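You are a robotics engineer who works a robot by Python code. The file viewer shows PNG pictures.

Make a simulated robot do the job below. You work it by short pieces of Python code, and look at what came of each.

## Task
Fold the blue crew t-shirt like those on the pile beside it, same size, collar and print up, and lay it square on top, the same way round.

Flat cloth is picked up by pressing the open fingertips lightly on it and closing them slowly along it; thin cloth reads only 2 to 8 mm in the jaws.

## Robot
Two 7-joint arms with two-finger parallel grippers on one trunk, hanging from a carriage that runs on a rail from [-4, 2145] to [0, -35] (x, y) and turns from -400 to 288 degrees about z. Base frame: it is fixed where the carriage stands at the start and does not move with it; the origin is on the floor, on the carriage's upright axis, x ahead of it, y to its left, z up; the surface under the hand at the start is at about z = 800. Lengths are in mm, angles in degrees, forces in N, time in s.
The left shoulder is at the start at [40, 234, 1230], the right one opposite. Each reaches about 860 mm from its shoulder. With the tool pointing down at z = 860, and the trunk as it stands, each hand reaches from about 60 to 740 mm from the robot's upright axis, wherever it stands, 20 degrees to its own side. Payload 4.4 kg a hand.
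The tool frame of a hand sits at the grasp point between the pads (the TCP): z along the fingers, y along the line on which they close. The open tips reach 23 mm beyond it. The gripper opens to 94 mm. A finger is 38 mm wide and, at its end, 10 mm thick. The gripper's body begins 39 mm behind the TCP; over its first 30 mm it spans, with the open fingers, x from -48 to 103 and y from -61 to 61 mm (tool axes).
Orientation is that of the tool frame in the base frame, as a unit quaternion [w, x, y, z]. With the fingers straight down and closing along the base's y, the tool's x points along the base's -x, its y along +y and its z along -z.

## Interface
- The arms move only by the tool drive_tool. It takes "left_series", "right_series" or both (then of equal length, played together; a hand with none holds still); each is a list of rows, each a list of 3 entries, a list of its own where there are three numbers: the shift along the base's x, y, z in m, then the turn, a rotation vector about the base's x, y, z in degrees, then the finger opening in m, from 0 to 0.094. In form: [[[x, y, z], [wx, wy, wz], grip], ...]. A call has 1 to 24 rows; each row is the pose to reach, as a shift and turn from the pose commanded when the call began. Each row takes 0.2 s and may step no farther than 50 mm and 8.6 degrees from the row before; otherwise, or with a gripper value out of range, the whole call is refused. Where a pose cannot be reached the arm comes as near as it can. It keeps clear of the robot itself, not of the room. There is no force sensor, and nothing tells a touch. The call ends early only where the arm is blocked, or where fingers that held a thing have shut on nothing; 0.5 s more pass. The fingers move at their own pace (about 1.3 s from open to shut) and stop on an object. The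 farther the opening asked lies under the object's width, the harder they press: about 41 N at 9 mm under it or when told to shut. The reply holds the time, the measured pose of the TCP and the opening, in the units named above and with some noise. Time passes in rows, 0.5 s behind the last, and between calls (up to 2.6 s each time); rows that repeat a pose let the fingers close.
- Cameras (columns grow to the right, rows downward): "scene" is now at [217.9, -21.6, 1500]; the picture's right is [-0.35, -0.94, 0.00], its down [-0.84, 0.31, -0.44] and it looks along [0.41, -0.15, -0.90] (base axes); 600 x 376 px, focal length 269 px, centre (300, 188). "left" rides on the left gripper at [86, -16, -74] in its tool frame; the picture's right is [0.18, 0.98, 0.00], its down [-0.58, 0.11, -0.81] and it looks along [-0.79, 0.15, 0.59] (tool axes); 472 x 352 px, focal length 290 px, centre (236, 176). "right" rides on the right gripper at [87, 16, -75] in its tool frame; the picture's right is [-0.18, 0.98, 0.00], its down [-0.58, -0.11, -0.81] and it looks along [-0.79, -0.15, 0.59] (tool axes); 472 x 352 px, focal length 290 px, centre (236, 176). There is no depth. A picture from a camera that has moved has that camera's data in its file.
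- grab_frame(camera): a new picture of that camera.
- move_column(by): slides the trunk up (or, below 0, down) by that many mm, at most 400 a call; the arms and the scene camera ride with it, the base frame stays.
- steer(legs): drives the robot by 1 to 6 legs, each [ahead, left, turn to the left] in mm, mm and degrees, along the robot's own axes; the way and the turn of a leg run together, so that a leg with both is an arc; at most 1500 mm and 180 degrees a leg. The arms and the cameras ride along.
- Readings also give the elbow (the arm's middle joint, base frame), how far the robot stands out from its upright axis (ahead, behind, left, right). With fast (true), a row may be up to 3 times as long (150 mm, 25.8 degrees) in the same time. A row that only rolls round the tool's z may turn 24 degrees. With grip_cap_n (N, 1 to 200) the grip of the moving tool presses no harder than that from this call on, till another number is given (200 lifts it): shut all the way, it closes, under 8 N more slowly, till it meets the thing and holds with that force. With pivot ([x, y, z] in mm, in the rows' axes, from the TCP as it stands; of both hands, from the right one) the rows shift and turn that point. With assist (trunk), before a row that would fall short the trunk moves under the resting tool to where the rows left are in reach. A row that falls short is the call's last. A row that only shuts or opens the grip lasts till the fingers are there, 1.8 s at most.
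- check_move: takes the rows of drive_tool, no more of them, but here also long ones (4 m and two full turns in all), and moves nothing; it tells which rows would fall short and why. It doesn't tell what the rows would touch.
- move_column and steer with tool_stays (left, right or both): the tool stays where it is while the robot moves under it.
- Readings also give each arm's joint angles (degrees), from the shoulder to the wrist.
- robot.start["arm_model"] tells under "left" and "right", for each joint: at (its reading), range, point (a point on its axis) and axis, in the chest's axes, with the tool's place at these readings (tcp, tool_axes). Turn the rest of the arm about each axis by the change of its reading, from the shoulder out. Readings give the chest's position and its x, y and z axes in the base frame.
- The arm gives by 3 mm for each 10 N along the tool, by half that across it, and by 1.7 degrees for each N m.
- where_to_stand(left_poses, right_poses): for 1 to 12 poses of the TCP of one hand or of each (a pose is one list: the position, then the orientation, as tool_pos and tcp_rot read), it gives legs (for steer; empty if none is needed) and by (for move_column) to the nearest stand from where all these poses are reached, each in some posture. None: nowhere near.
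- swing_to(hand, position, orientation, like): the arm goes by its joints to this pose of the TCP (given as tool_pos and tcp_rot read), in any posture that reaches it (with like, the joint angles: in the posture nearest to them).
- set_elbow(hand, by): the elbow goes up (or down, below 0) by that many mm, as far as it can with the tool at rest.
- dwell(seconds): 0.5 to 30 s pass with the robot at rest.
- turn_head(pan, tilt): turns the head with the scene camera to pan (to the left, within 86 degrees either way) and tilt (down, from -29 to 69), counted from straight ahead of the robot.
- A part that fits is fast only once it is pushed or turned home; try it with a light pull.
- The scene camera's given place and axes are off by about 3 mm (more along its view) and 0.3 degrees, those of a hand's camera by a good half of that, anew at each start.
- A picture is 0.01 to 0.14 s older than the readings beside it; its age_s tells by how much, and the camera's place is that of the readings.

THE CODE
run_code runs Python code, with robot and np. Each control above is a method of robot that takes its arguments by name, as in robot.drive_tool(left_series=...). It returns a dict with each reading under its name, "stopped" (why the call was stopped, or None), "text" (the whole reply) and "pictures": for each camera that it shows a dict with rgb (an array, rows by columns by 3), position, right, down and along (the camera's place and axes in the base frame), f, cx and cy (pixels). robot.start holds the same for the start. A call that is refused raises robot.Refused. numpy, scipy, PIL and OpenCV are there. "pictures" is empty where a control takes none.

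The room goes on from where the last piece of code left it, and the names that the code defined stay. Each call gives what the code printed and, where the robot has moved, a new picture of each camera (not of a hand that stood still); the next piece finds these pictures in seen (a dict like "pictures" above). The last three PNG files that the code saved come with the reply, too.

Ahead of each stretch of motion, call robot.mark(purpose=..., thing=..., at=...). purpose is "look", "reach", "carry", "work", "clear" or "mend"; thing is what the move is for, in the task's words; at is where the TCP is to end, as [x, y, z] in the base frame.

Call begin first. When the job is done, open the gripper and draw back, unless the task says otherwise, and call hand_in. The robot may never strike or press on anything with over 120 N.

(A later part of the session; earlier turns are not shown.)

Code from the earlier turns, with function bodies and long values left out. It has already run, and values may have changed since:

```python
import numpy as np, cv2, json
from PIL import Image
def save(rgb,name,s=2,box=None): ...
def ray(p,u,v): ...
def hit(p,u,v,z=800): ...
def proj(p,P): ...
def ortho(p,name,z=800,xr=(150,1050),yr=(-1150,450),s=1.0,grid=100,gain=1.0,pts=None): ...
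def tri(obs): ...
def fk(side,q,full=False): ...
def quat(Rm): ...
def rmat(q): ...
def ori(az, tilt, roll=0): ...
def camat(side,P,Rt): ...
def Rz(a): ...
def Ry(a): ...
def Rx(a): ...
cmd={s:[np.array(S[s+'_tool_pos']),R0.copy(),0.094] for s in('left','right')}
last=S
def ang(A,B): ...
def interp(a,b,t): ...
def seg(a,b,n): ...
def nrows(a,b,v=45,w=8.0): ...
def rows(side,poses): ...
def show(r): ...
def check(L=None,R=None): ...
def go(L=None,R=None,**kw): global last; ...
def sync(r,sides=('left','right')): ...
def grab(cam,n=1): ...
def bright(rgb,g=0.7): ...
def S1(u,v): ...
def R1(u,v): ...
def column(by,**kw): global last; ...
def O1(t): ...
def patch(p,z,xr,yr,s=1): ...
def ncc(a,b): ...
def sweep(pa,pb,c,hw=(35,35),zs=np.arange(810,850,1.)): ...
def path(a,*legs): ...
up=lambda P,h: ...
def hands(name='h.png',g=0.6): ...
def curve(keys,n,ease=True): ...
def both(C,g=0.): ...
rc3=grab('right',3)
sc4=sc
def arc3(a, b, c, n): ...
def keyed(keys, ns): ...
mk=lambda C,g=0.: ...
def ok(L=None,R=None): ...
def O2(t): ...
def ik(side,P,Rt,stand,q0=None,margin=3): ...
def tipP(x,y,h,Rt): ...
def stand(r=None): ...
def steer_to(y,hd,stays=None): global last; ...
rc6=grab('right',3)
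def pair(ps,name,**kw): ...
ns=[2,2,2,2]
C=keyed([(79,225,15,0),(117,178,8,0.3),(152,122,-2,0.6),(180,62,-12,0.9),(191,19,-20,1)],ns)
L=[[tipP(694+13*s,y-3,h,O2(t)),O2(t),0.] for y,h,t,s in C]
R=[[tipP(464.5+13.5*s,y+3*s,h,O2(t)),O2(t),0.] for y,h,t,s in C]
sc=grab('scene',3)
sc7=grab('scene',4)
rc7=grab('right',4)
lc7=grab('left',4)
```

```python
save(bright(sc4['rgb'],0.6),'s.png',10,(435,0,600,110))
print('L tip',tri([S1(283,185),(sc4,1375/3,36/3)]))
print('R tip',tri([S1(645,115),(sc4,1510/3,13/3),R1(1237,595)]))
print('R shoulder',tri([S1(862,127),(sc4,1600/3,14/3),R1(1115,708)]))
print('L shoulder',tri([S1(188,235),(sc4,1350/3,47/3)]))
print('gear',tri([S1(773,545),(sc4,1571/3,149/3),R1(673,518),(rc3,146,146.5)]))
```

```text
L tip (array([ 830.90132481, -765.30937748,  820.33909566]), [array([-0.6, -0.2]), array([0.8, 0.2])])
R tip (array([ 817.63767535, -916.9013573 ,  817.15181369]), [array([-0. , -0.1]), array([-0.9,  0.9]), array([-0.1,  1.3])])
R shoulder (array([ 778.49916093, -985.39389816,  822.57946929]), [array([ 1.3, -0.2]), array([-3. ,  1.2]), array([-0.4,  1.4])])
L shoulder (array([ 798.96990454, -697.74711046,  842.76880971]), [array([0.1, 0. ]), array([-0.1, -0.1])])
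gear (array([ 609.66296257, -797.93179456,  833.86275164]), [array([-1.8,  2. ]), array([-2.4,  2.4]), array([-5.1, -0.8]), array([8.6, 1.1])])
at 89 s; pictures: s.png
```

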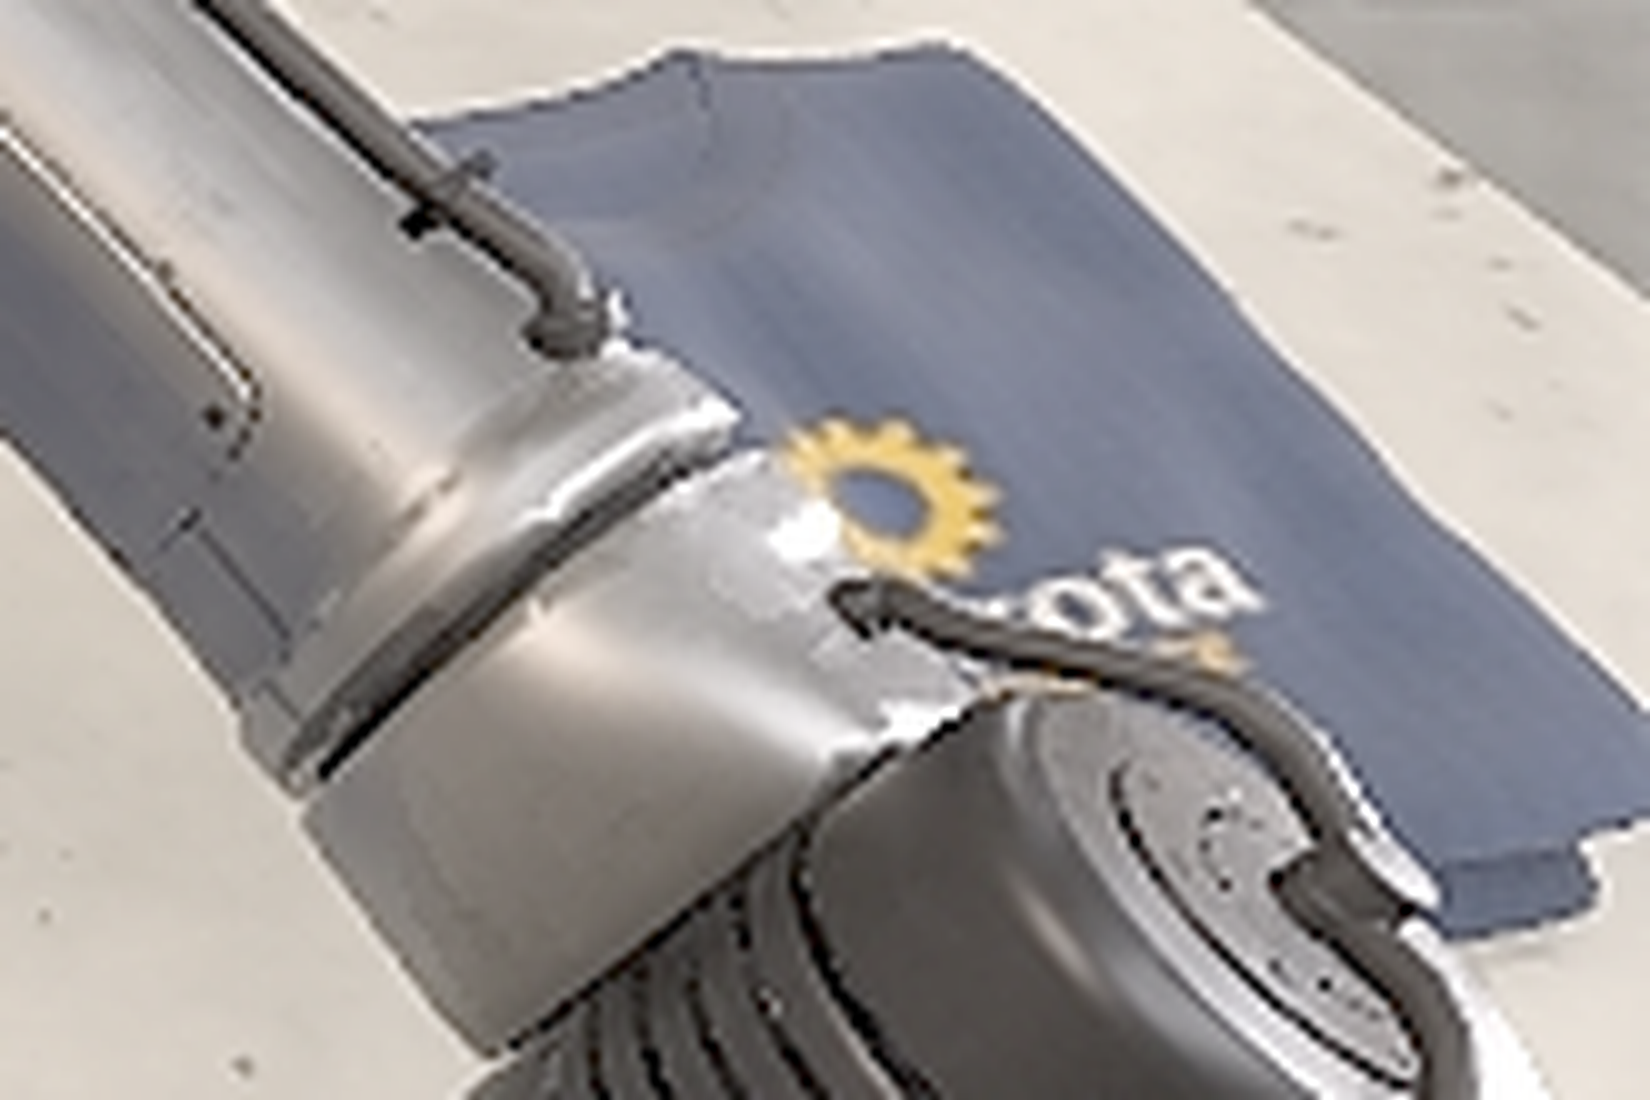

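```python
robot.mark(purpose='work',thing='blue crew t-shirt',at=[707,235,845])
steer_to(222,-8,'both')
C=keyed([(191,19,-20),(205,32,-38),(213,32,-55)],[3,3])
L=[[tipP(707,y-3,h,O2(t)),O2(t),0.] for y,h,t in C]
R=[[tipP(478,y+3,h,O2(t)),O2(t),0.] for y,h,t in C]
ok(L,R)
go(L,R); a,b=hands()
sc=grab('scene',3); ortho(sc,'o.png',z=815,xr=(340,800),yr=(-160,380),s=2,grid=50,gain=1.4);
```

```text
left [708.0, 196.0, 842.8] err [1.  0.1 0.2] rot err 0.2 grip 6.9 q [86.0, 12.6, -92.5, 46.8, 104.8, -71.7, 39.2] elb [447.0, 447.0, 1024.0]
right [479.1, 201.7, 843.3] err [ 1.1 -0.2  0.7] rot err 0.4 grip 4.0 q [94.4, 1.0, -104.6, 88.0, 90.6, -95.5, 78.1] elb [381.0, -44.0, 1073.0]
t 91.7 stopped None base [1.8, 221.4, -8.0] chest [0.3, 222.2, 1052.1]
stand [ 3.0000e-01  2.2220e+02 -8.1000e+00  1.0521e+03]
every row is in reach
left [706.4, 228.7, 847.5] err [-0.6 -0.1  0.3] rot err 0.2 grip 6.7 q [72.5, 24.7, -72.2, 55.1, 120.9, -60.6, 21.9] elb [427.0, 529.0, 955.0]
right [477.8, 235.1, 847.5] err [-0.2  0.3  0.3] rot err 0.3 grip 3.7 q [97.6, -21.1, -121.1, 67.3, 96.4, -115.4, 73.7] elb [365.0, 94.9, 1081.0]
t 94.2 stopped None base [1.8, 221.4, -8.0] chest [-0.1, 222.4, 1052.2]
at 94 s; pictures: scene, right, left, h.png, o.png
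```

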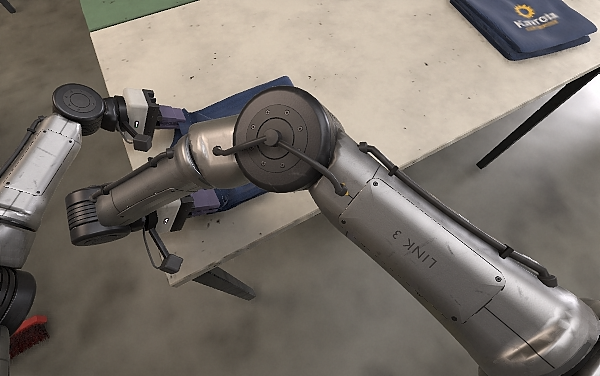

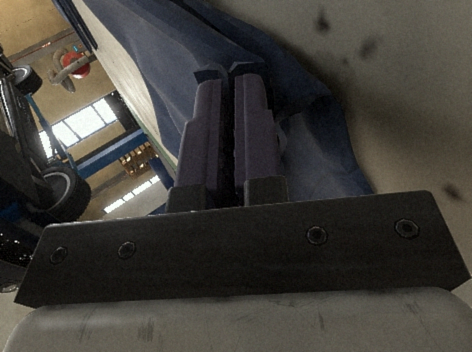

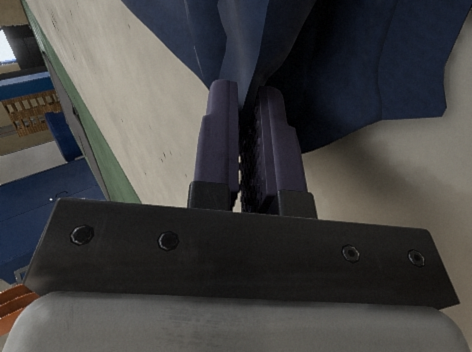

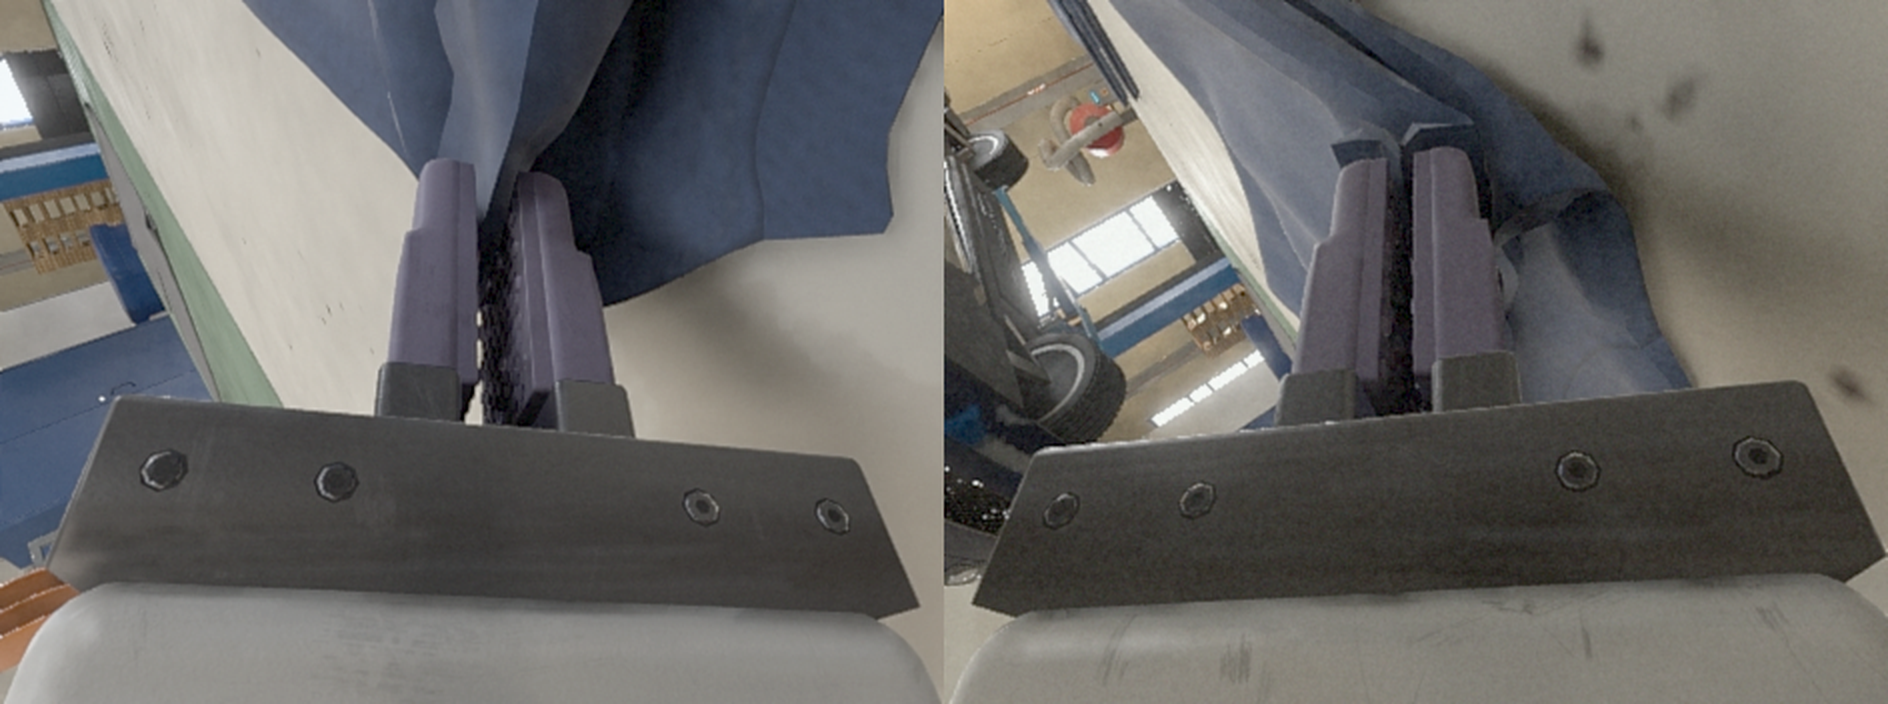

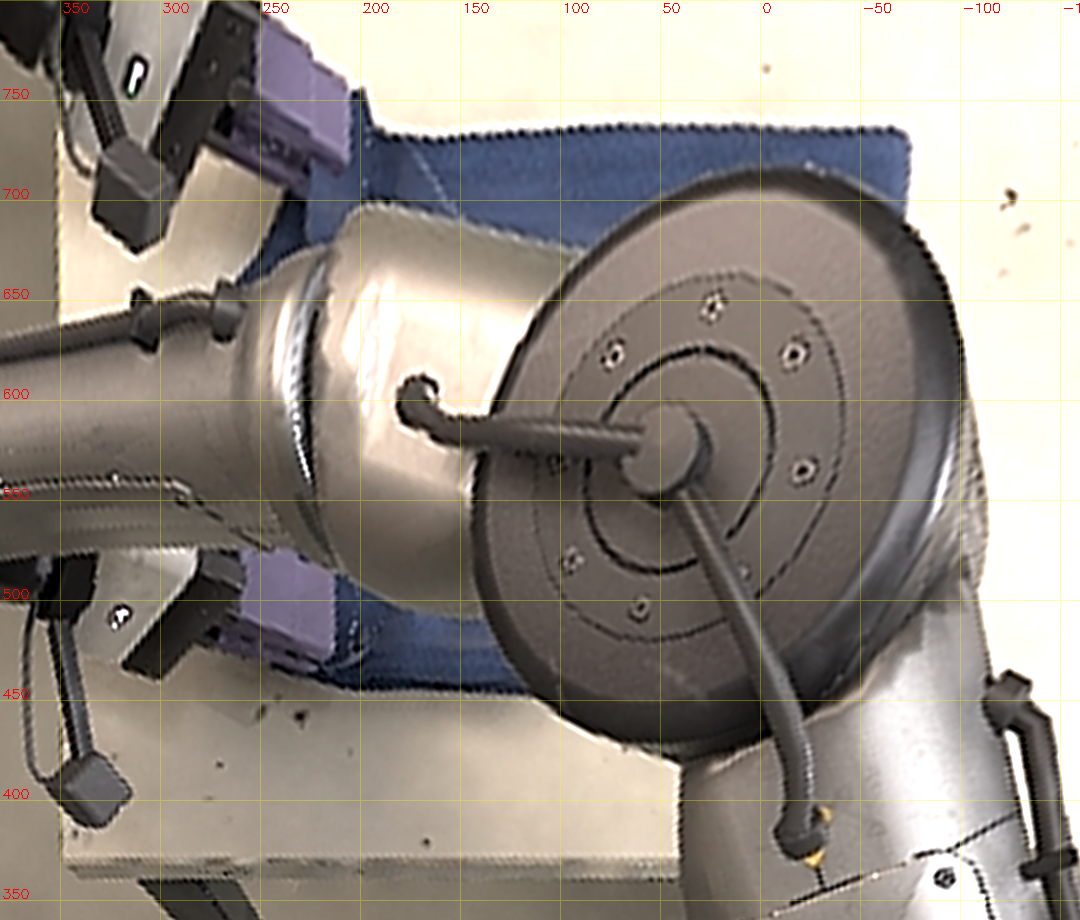

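```python
def reach(side,P,Rt,st): return ik(side,P,Rt,st,margin=2)[0]
for yb,hd in ((222,-30),(222,-35),(180,-25),(180,-30),(140,-20),(140,-25)):
    st=(yb,hd,1052); out=[]
    for side,x,y,h,ts in(('left',700,-165,240,(-30,-45,-60)),('left',703,-90,268,(-30,-45,-60)),('right',470,-165,240,(0,-15,-30)),('right',478,186,22,(10,-5,-20)),('left',707,180,22,(-20,-35))):
        out.append([round(reach(side,tipP(x,y,h,O2(t)),O2(t),st)) for t in ts])
    print(yb,hd,out)
```

```text
222 -30 [[29, 7, 0], [2, 0, 0], [0, 0, 0], [0, 0, 6], [0, 0]]
222 -35 [[14, 0, 0], [0, 0, 0], [0, 0, 0], [0, 2, 30], [0, 0]]
180 -25 [[25, 4, 0], [0, 0, 0], [0, 0, 0], [0, 0, 7], [0, 0]]
180 -30 [[10, 0, 0], [0, 0, 0], [0, 0, 0], [0, 2, 32], [0, 0]]
140 -20 [[22, 2, 0], [0, 0, 0], [0, 0, 0], [0, 0, 9], [0, 0]]
140 -25 [[7, 0, 0], [0, 0, 0], [0, 0, 0], [0, 3, 33], [0, 0]]
at 94 s; pictures: none, as the robot has not moved
```

```python
def hem(C):
    L=[[tipP(707-8*k,y-3,h,O2(tl)),O2(tl),0.] for y,h,tl,tr,k in C]
    R=[[tipP(478-9*k,y+2,h,O2(tr)),O2(tr),0.] for y,h,tl,tr,k in C]
    return L,R
C=keyed([(213,32,-55,-55,0),(188,88,-54,-41,0),(145,140,-52,-28,0.1),(85,188,-50,-15,0.3)],[2,2,2])
L,R=hem(C); ok(L,R)
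robot.mark(purpose='mend',thing='blue crew t-shirt',at=[699,-150,1055])
go(L,R)
steer_to(140,-22,'both')
C=keyed([(85,188,-50,-15,0.3),(10,228,-52,-12,0.6),(-75,252,-55,-12,0.9),(-170,238,-59,-12,1)],[2,2,3])
L,R=hem(C); ok(L,R)
go(L,R); a,b=hands()
sc=grab('scene',3); save(bright(sc['rgb'],0.6),'s.png',3); ortho(sc,'o.png',z=804,xr=(340,800),yr=(-200,380),s=2,grid=50,gain=1.4);
```

```text
every row is in reach
left [704.8, 97.3, 1005.3] err [ 0.2 -2.3  0.5] rot err 0.2 grip 6.7 q [90.3, 7.8, -76.4, 43.0, 118.6, -66.1, 37.2] elb [447.0, 417.0, 1061.0]
right [474.8, 90.3, 1012.3] err [-0.5 -2.7  0.1] rot err 0.2 grip 3.5 q [117.4, 18.5, -106.3, 98.7, 108.8, -93.9, 66.5] elb [318.0, -151.0, 1212.0]
t 96.6 stopped None base [1.8, 221.4, -8.0] chest [0.0, 222.3, 1051.9]
left [704.8, 98.6, 1005.4] err [ 0.2 -1.   0.6] rot err 0.1 grip 6.7 q [87.9, 44.0, -76.5, 74.7, 117.6, -62.1, 46.9] elb [483.0, 455.0, 1049.0]
right [474.8, 92.0, 1012.4] err [-0.5 -1.   0.2] rot err 0.2 grip 3.5 q [115.3, -8.8, -101.1, 78.3, 110.3, -94.6, 60.9] elb [291.0, -134.0, 1202.0]
t 99.4 stopped None base [-1.6, 141.6, -21.9] chest [0.0, 141.2, 1052.0]
stand [   0.   141.2  -22.  1052. ]
every row is in reach
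left [698.2, -153.5, 1051.5] err [-0.8 -0.2 -0.3] rot err 0.1 grip 6.6 q [92.1, 7.3, -73.8, 38.6, 117.6, -56.1, 43.8] elb [479.0, 220.0, 1074.0]
right [468.8, -161.5, 1062.4] err [-0.2  1.7 -0.1] rot err 0.5 grip 3.5 q [117.4, 22.4, -102.6, 88.0, 105.8, -97.7, 40.1] elb [204.0, -318.0, 1210.0]
t 102.0 stopped None base [-1.6, 141.5, -21.9] chest [-0.3, 141.1, 1051.7]
at 103 s; pictures: scene, right, left, h.png, s.png, o.png
```

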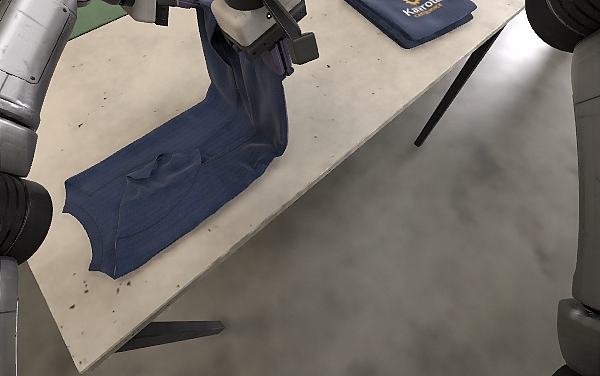

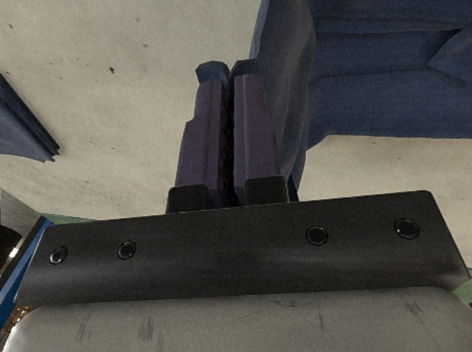

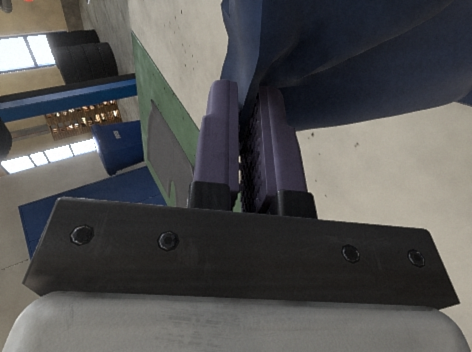

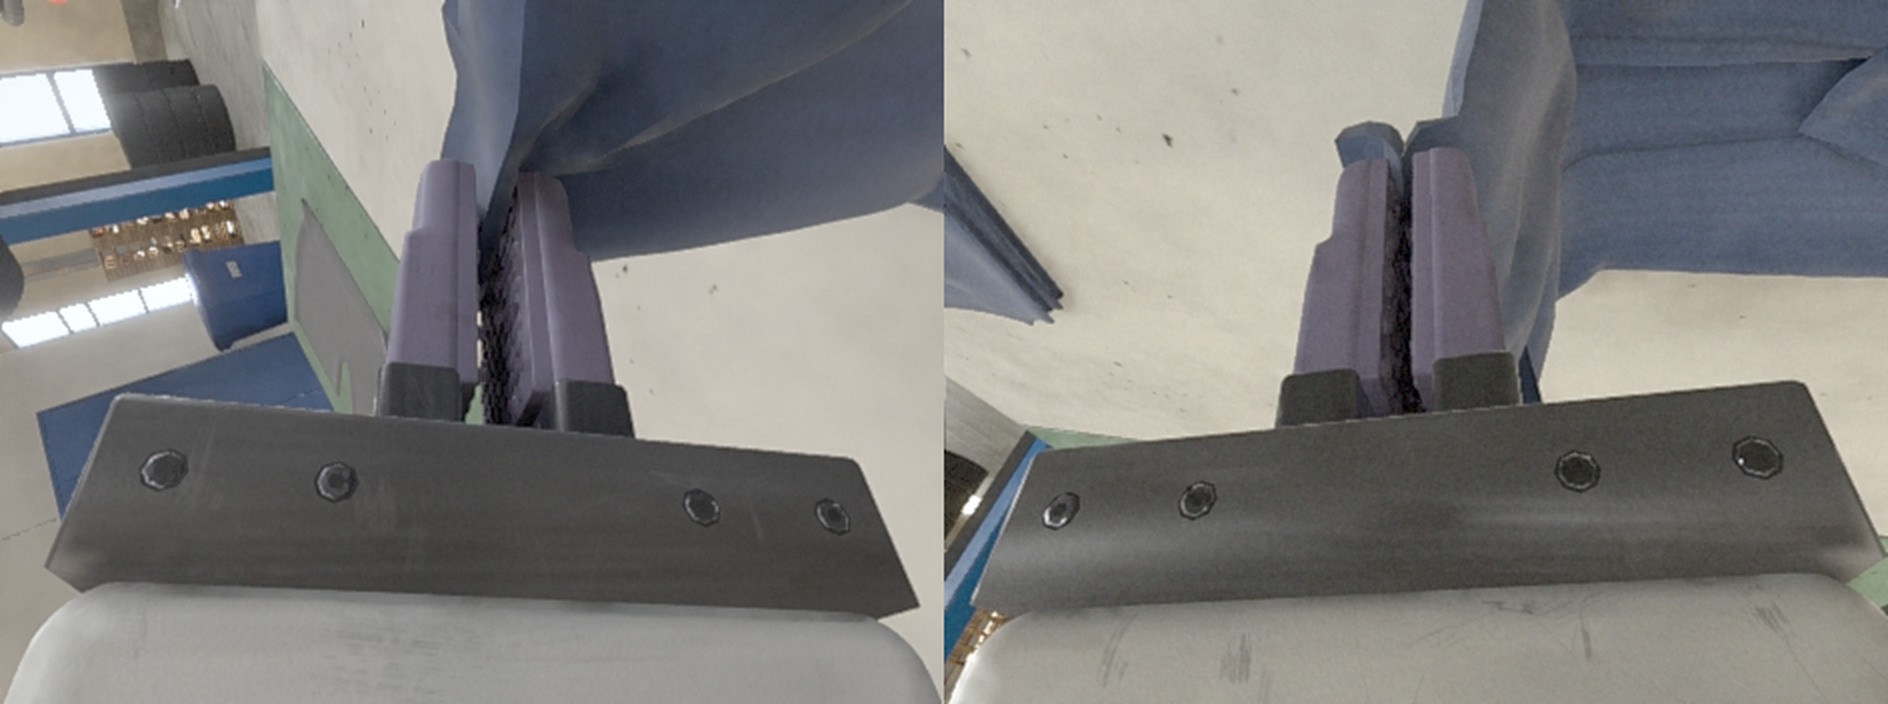

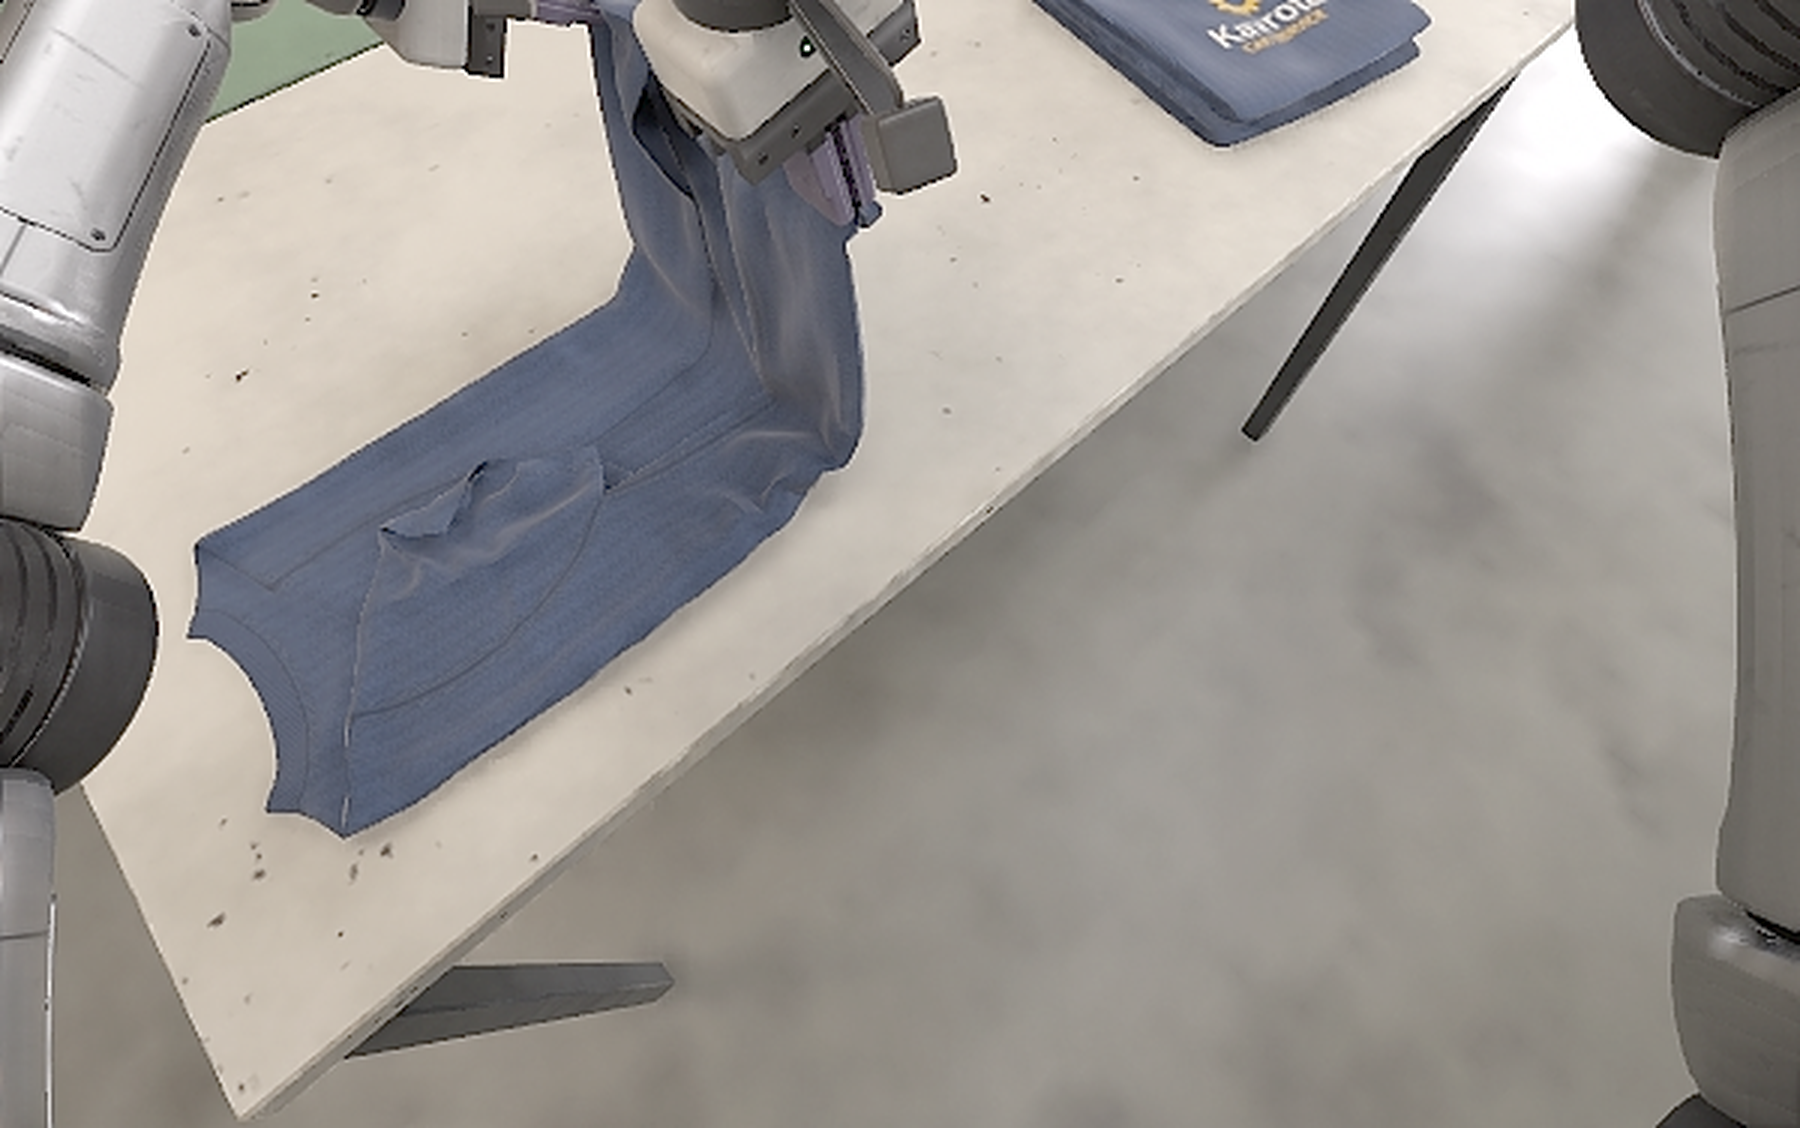

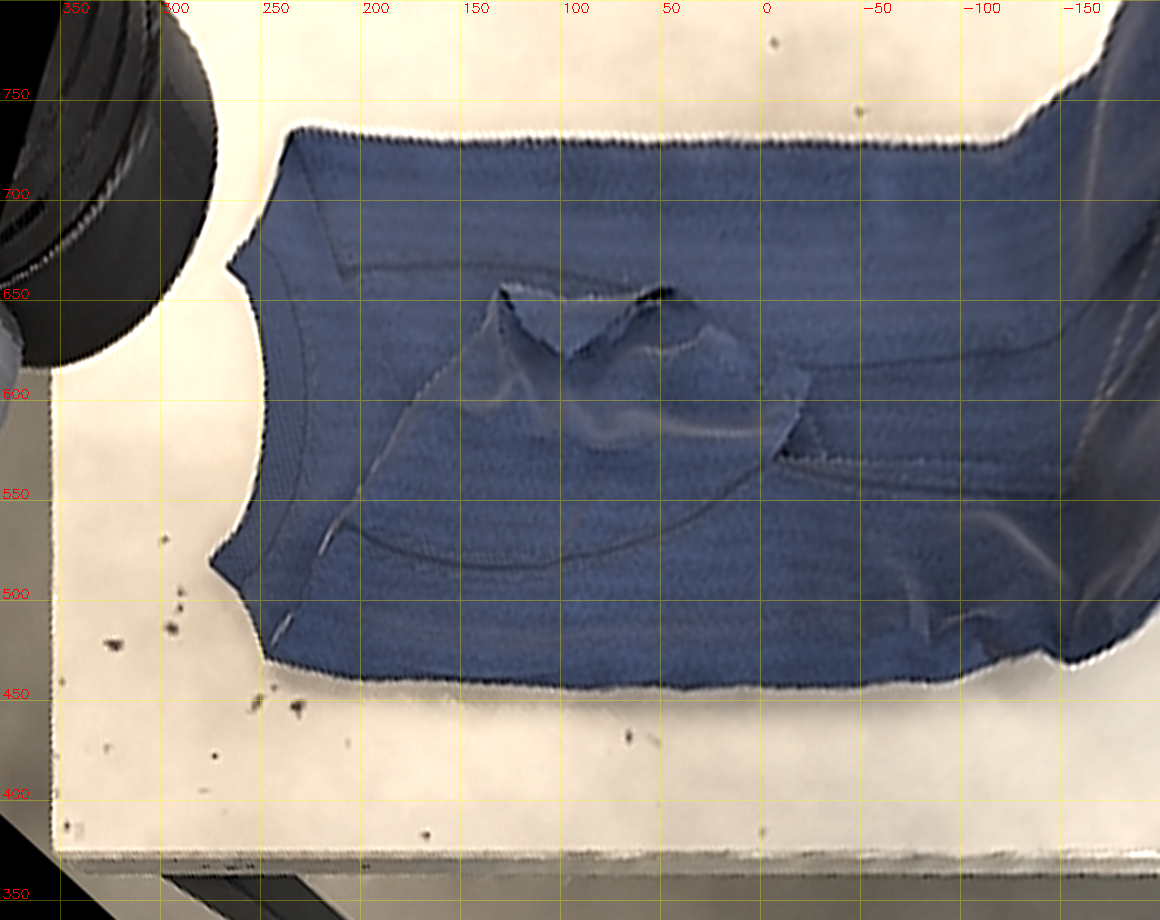

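```python
C=keyed([(-170,238,-59,-12,1),(-112,254,-57,-12,0.9),(-58,240,-53,-12,0.7),(20,171,-47,-11,0.5),(98,98,-41,-10,0.2),(152,47,-37,-9,0.05),(177,23,-35,-8,0)],[2,2,3,3,2,2])
L,R=hem(C); ok(L,R)
robot.mark(purpose='work',thing='blue crew t-shirt',at=list(L[-1][0]))
go(L,R); a,b=hands()
sc=grab('scene',3); save(bright(sc['rgb'],0.6),'s.png',3); ortho(sc,'o.png',z=815,xr=(340,800),yr=(-200,380),s=2,grid=50,gain=1.4);
```

```text
every row is in reach
left [706.8, 189.6, 843.7] err [-0.2  2.4 -0.1] rot err 0.1 grip 6.6 q [78.7, 50.9, -83.9, 76.2, 110.0, -61.4, 39.4] elb [463.0, 499.0, 1003.9]
right [477.7, 183.5, 849.0] err [-0.3  1.3  1.2] rot err 0.3 grip 3.4 q [98.8, -20.8, -107.8, 70.6, 101.9, -80.8, 66.8] elb [322.0, -68.0, 1095.0]
t 106.7 stopped None base [-1.6, 141.5, -21.9] chest [-0.1, 140.7, 1052.1]
at 107 s; pictures: scene, right, left, h.png, s.png, o.png
```

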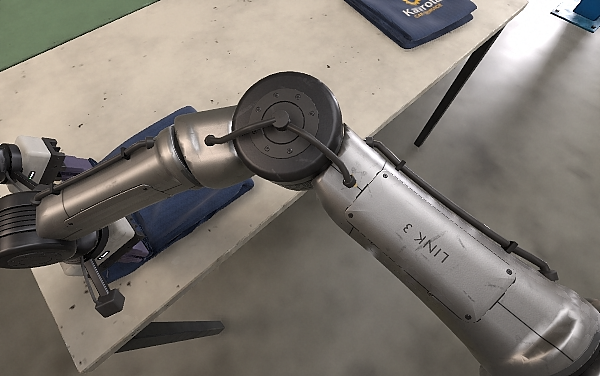

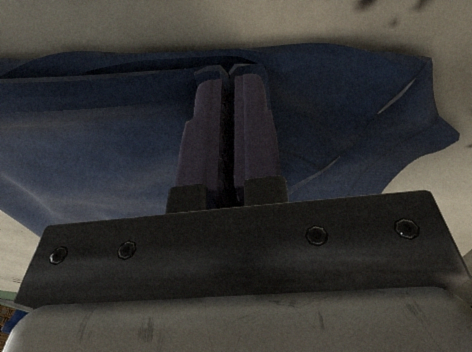

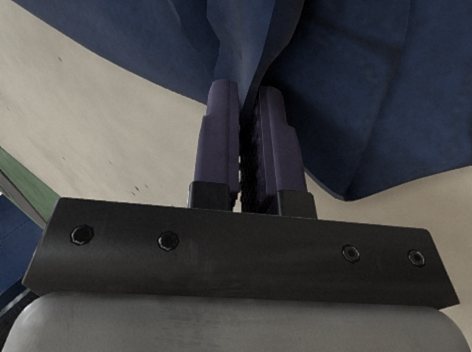

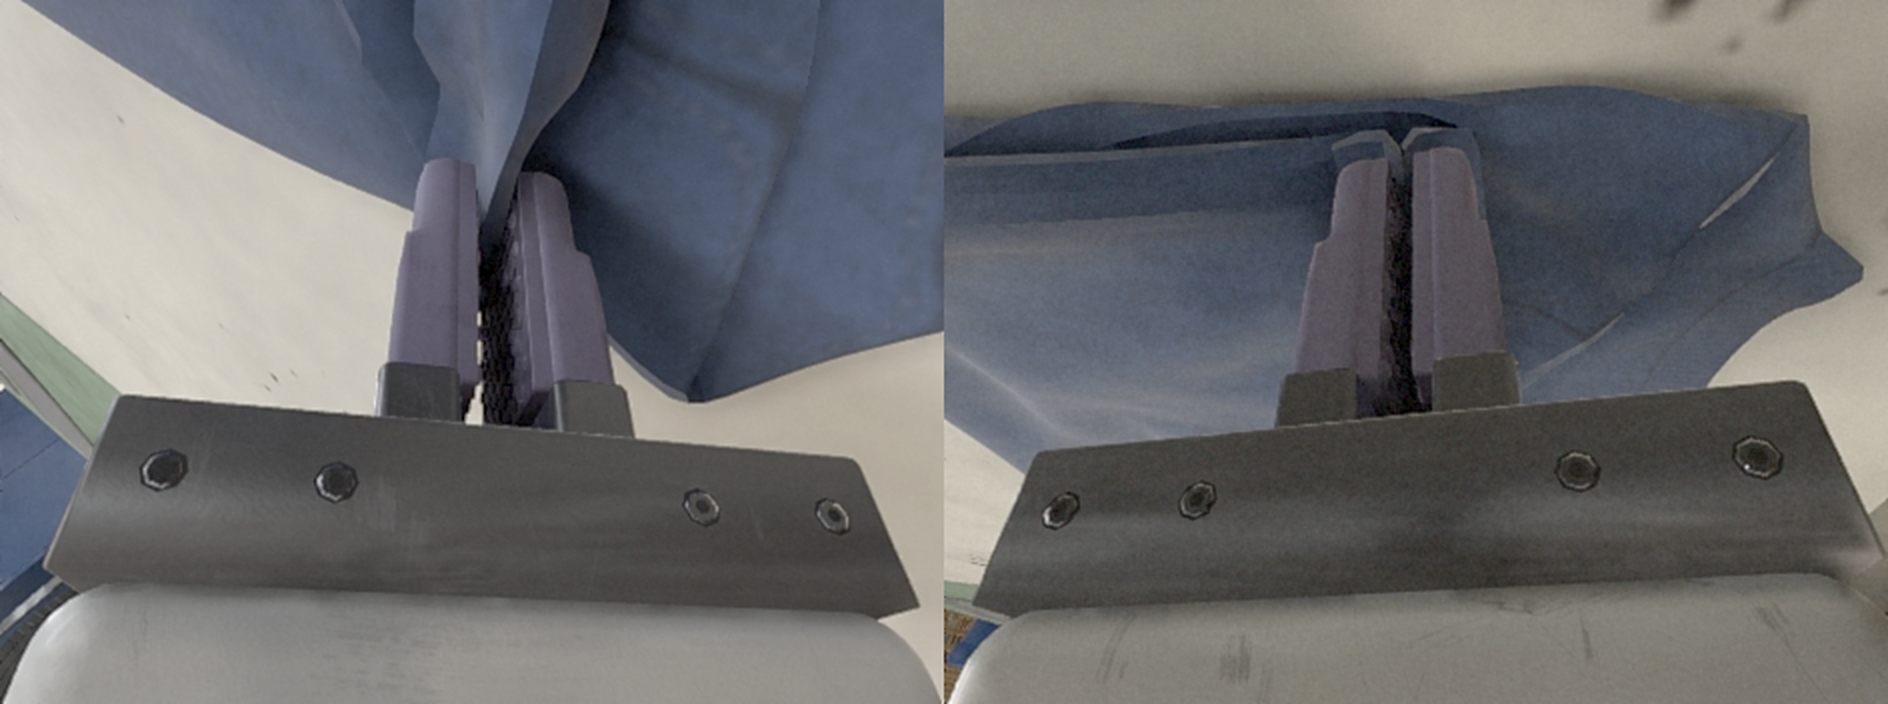

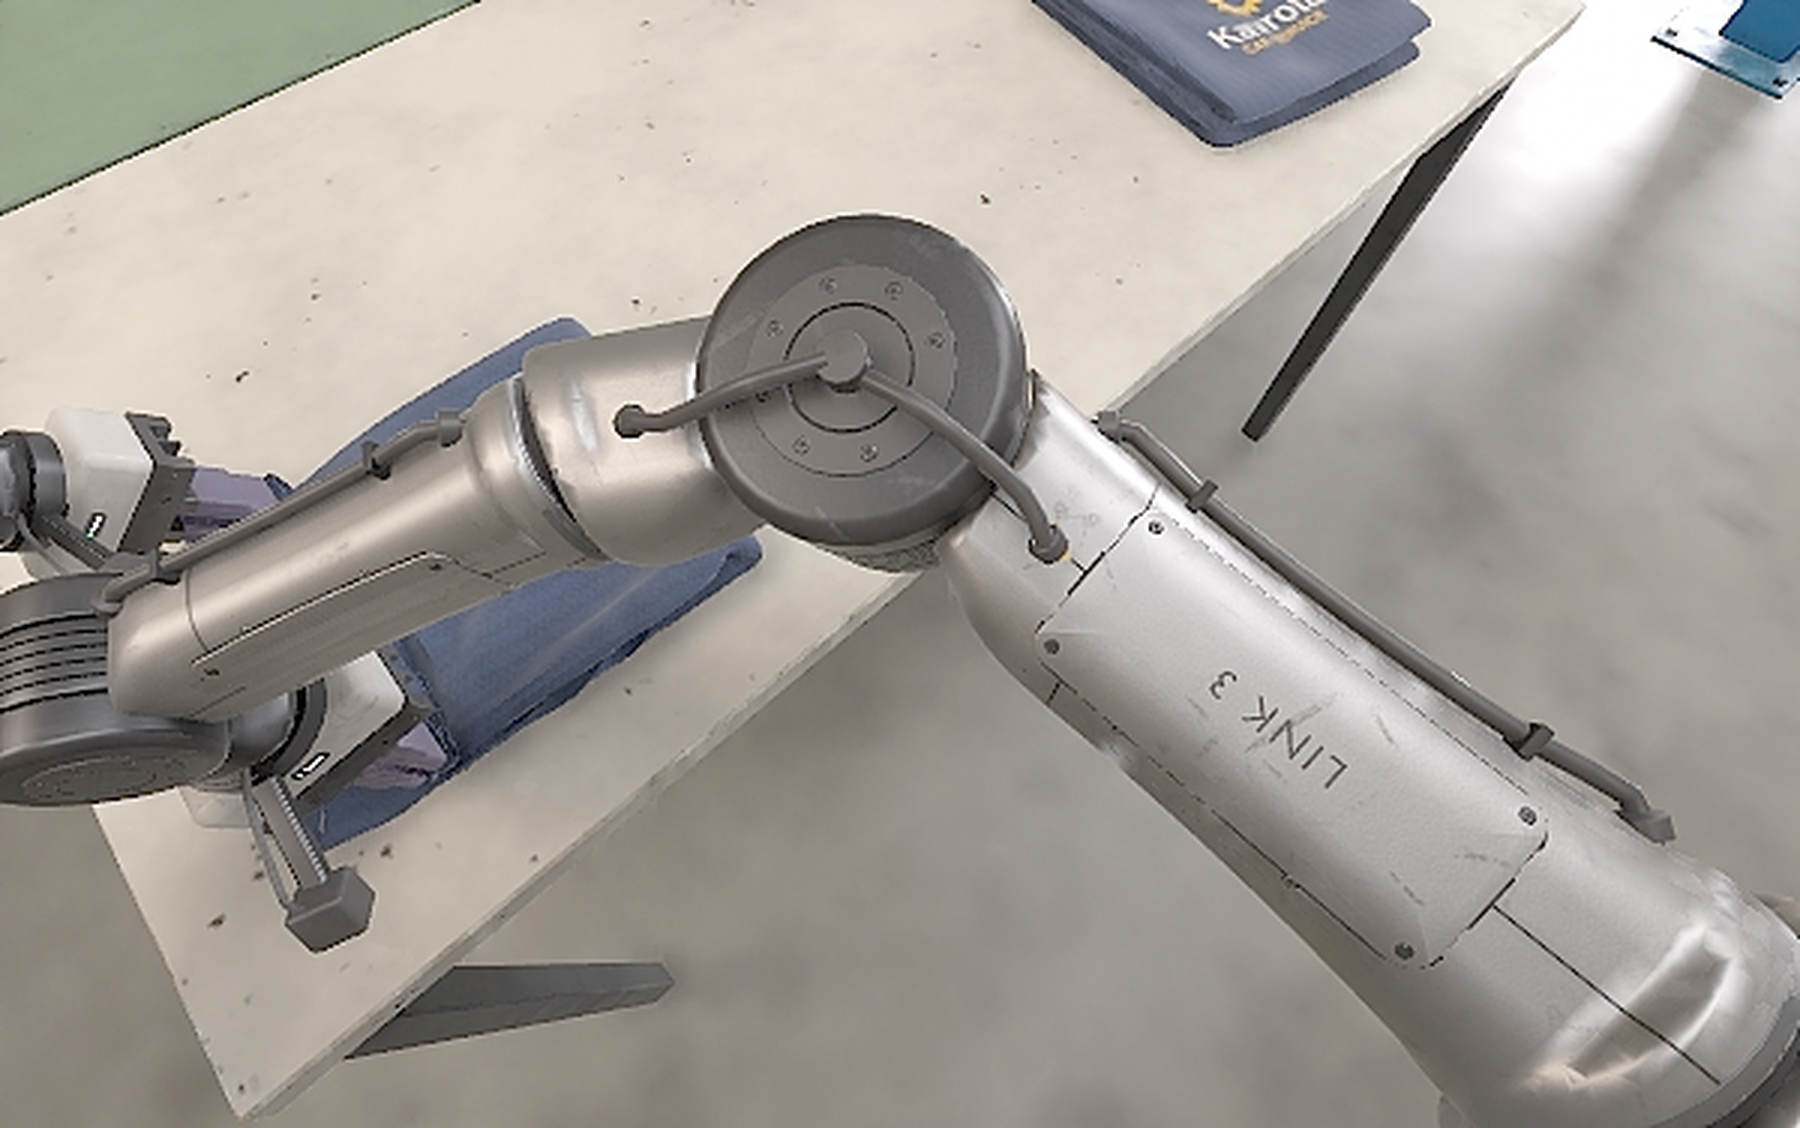

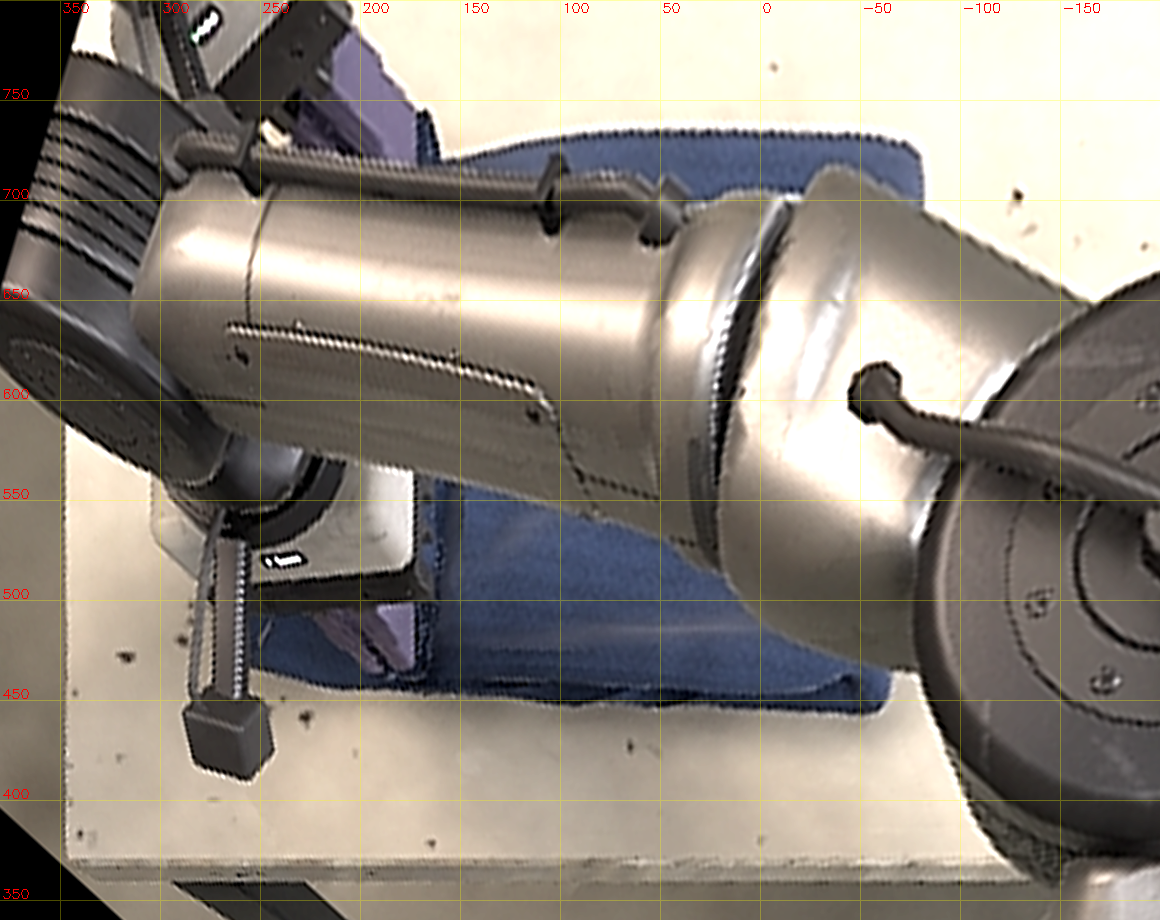

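```python
print('near shoulder',hit(b,431,58,804).round(),'tip',hit(b,460,136,803).round(),'far shoulder',hit(a,347,200,804).round())
print('before: near',hit(rc7,1470/4,360/4,804).round(),hit(rc7,1660/4,660/4,803).round(),'far',hit(lc7,1230/4,640/4,804).round())
for z in (808,815,822): print(z,hit(sc,575/3,318/3,z).round(),hit(sc,762/3,548/3,z).round())
```

```text
near shoulder [470. 259. 804.] tip [518. 287. 803.] far shoulder [735. 240. 804.]
before: near [472. 245. 804.] [514. 273. 803.] far [733. 230. 804.]
808 [729. -84. 808.] [454. -65. 808.]
815 [721. -82. 815.] [451. -64. 815.]
822 [714. -80. 822.] [447. -62. 822.]
at 107 s; pictures: none, as the robot has not moved
```

```python
g=0.032
L=[[cmd['left'][0]+[0,0,3],cmd['left'][1],g]]; R=[[cmd['right'][0],cmd['right'][1],g]]
C=[(197,24,-28,-1),(220,23,-21,6),(238,35,-14,12),(240,72,-7,12),(222,108,0,6)]
for y,h,tl,tr in C:
    L.append([tipP(707,y-3,h+3,O2(tl)),O2(tl),g]); R.append([tipP(478,y+2,h,O2(tr)),O2(tr),g])
# on, turning the jaws across the near edge (as they will stand once the trunk has turned back by 22 degrees)
def pre(P,Rm,dh=22,y1=100):
    x0,y0,h0,_=stand(); M=Rz(-dh); return [M@(np.array(P,float)-[0,y1,0])+[x0,y0,0],M@Rm]
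Lh=pre([540,205,930],O1(20))+[0.0]; Rh=pre([520,-30,930],Rz(10)@O1(20))+[0.0]
print(Lh[0],Rh[0],ang(L[-1][1],Lh[1]),ang(R[-1][1],Rh[1]))
n=14
L2=seg(L[-1],Lh,n); R2=seg(R[-1],Rh,n)
for p in L2+R2: p[2]=g
print(min(np.linalg.norm(a[0]-b[0]) for a,b in zip(L2,R2)))
ok(L+L2,R+R2)
```

```text
[539.91297377  35.76674428 930.        ] [ 433.33674723 -174.62932967  930.        ] 113.17024396878772 102.68999745608487
197.3588803965228
every row is in reach
at 107 s; pictures: scene
```

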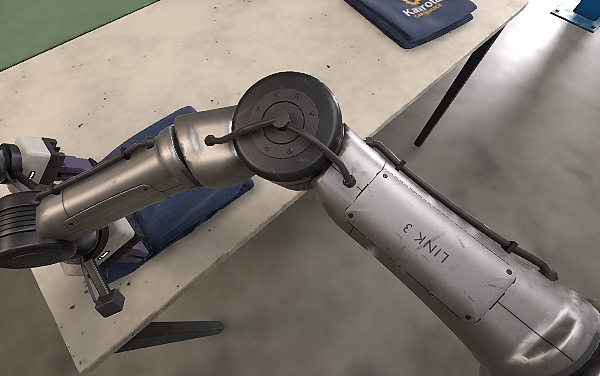

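```python
Lh=[np.array([520,195,925.]),O1(0),g]; Rh=[np.array([505,-35,925.]),O1(0),g]
n=12
L2=[interp(L[-1],Lh,(i+1)/n) for i in range(n)]
for i,p in enumerate(L2): p[0]=L[-1][0]+(Lh[0]-L[-1][0])*((i+1)/n)**1.8
R2=seg(R[-1],Rh,n)
print(min(np.linalg.norm(a[0]-b[0]) for a,b in zip(L2,R2)))
ok(L+L2,R+R2)
robot.mark(purpose='clear',thing='blue crew t-shirt',at=list(R[-1][0]))
go(L,R)
robot.mark(purpose='reach',thing='blue crew t-shirt',at=list(Rh[0]))
go(L2,R2)
a,b=hands()
sc=grab('scene',3); save(bright(sc['rgb'],0.6),'s.png',3); ortho(sc,'o.png',z=812,xr=(340,800),yr=(-200,380),s=2,grid=50,gain=1.4);
```

```text
198.08160939049083
every row is in reach
left [707.5, 220.3, 936.0] err [0.5 1.3 0. ] rot err 0.3 grip 31.5 q [97.5, 44.1, -95.3, 74.1, 95.0, -91.2, 51.9] elb [481.0, 456.0, 1088.0]
right [478.2, 223.2, 932.4] err [ 0.2  1.6 -0.5] rot err 0.3 grip 32.3 q [102.0, -18.9, -96.9, 70.4, 107.0, -78.3, 65.7] elb [318.0, -78.0, 1121.0]
t 109.3 stopped None base [-1.6, 141.5, -21.9] chest [-0.5, 141.0, 1052.8]
left [520.6, 196.4, 924.8] err [ 0.6  1.4 -0.2] rot err 0.2 grip 31.5 q [97.0, 54.2, -93.1, 116.5, 94.8, -90.5, -6.0] elb [456.0, 517.0, 1081.0]
right [505.1, -32.8, 924.8] err [ 0.1  2.2 -0.2] rot err 0.3 grip 32.3 q [107.8, 8.6, -109.7, 84.6, 110.0, -75.7, 138.2] elb [273.0, -251.0, 1157.0]
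t 112.9 stopped None base [-1.6, 141.5, -21.9] chest [-0.4, 140.9, 1053.0]
at 113 s; pictures: scene, right, left, h.png, s.png, o.png
```

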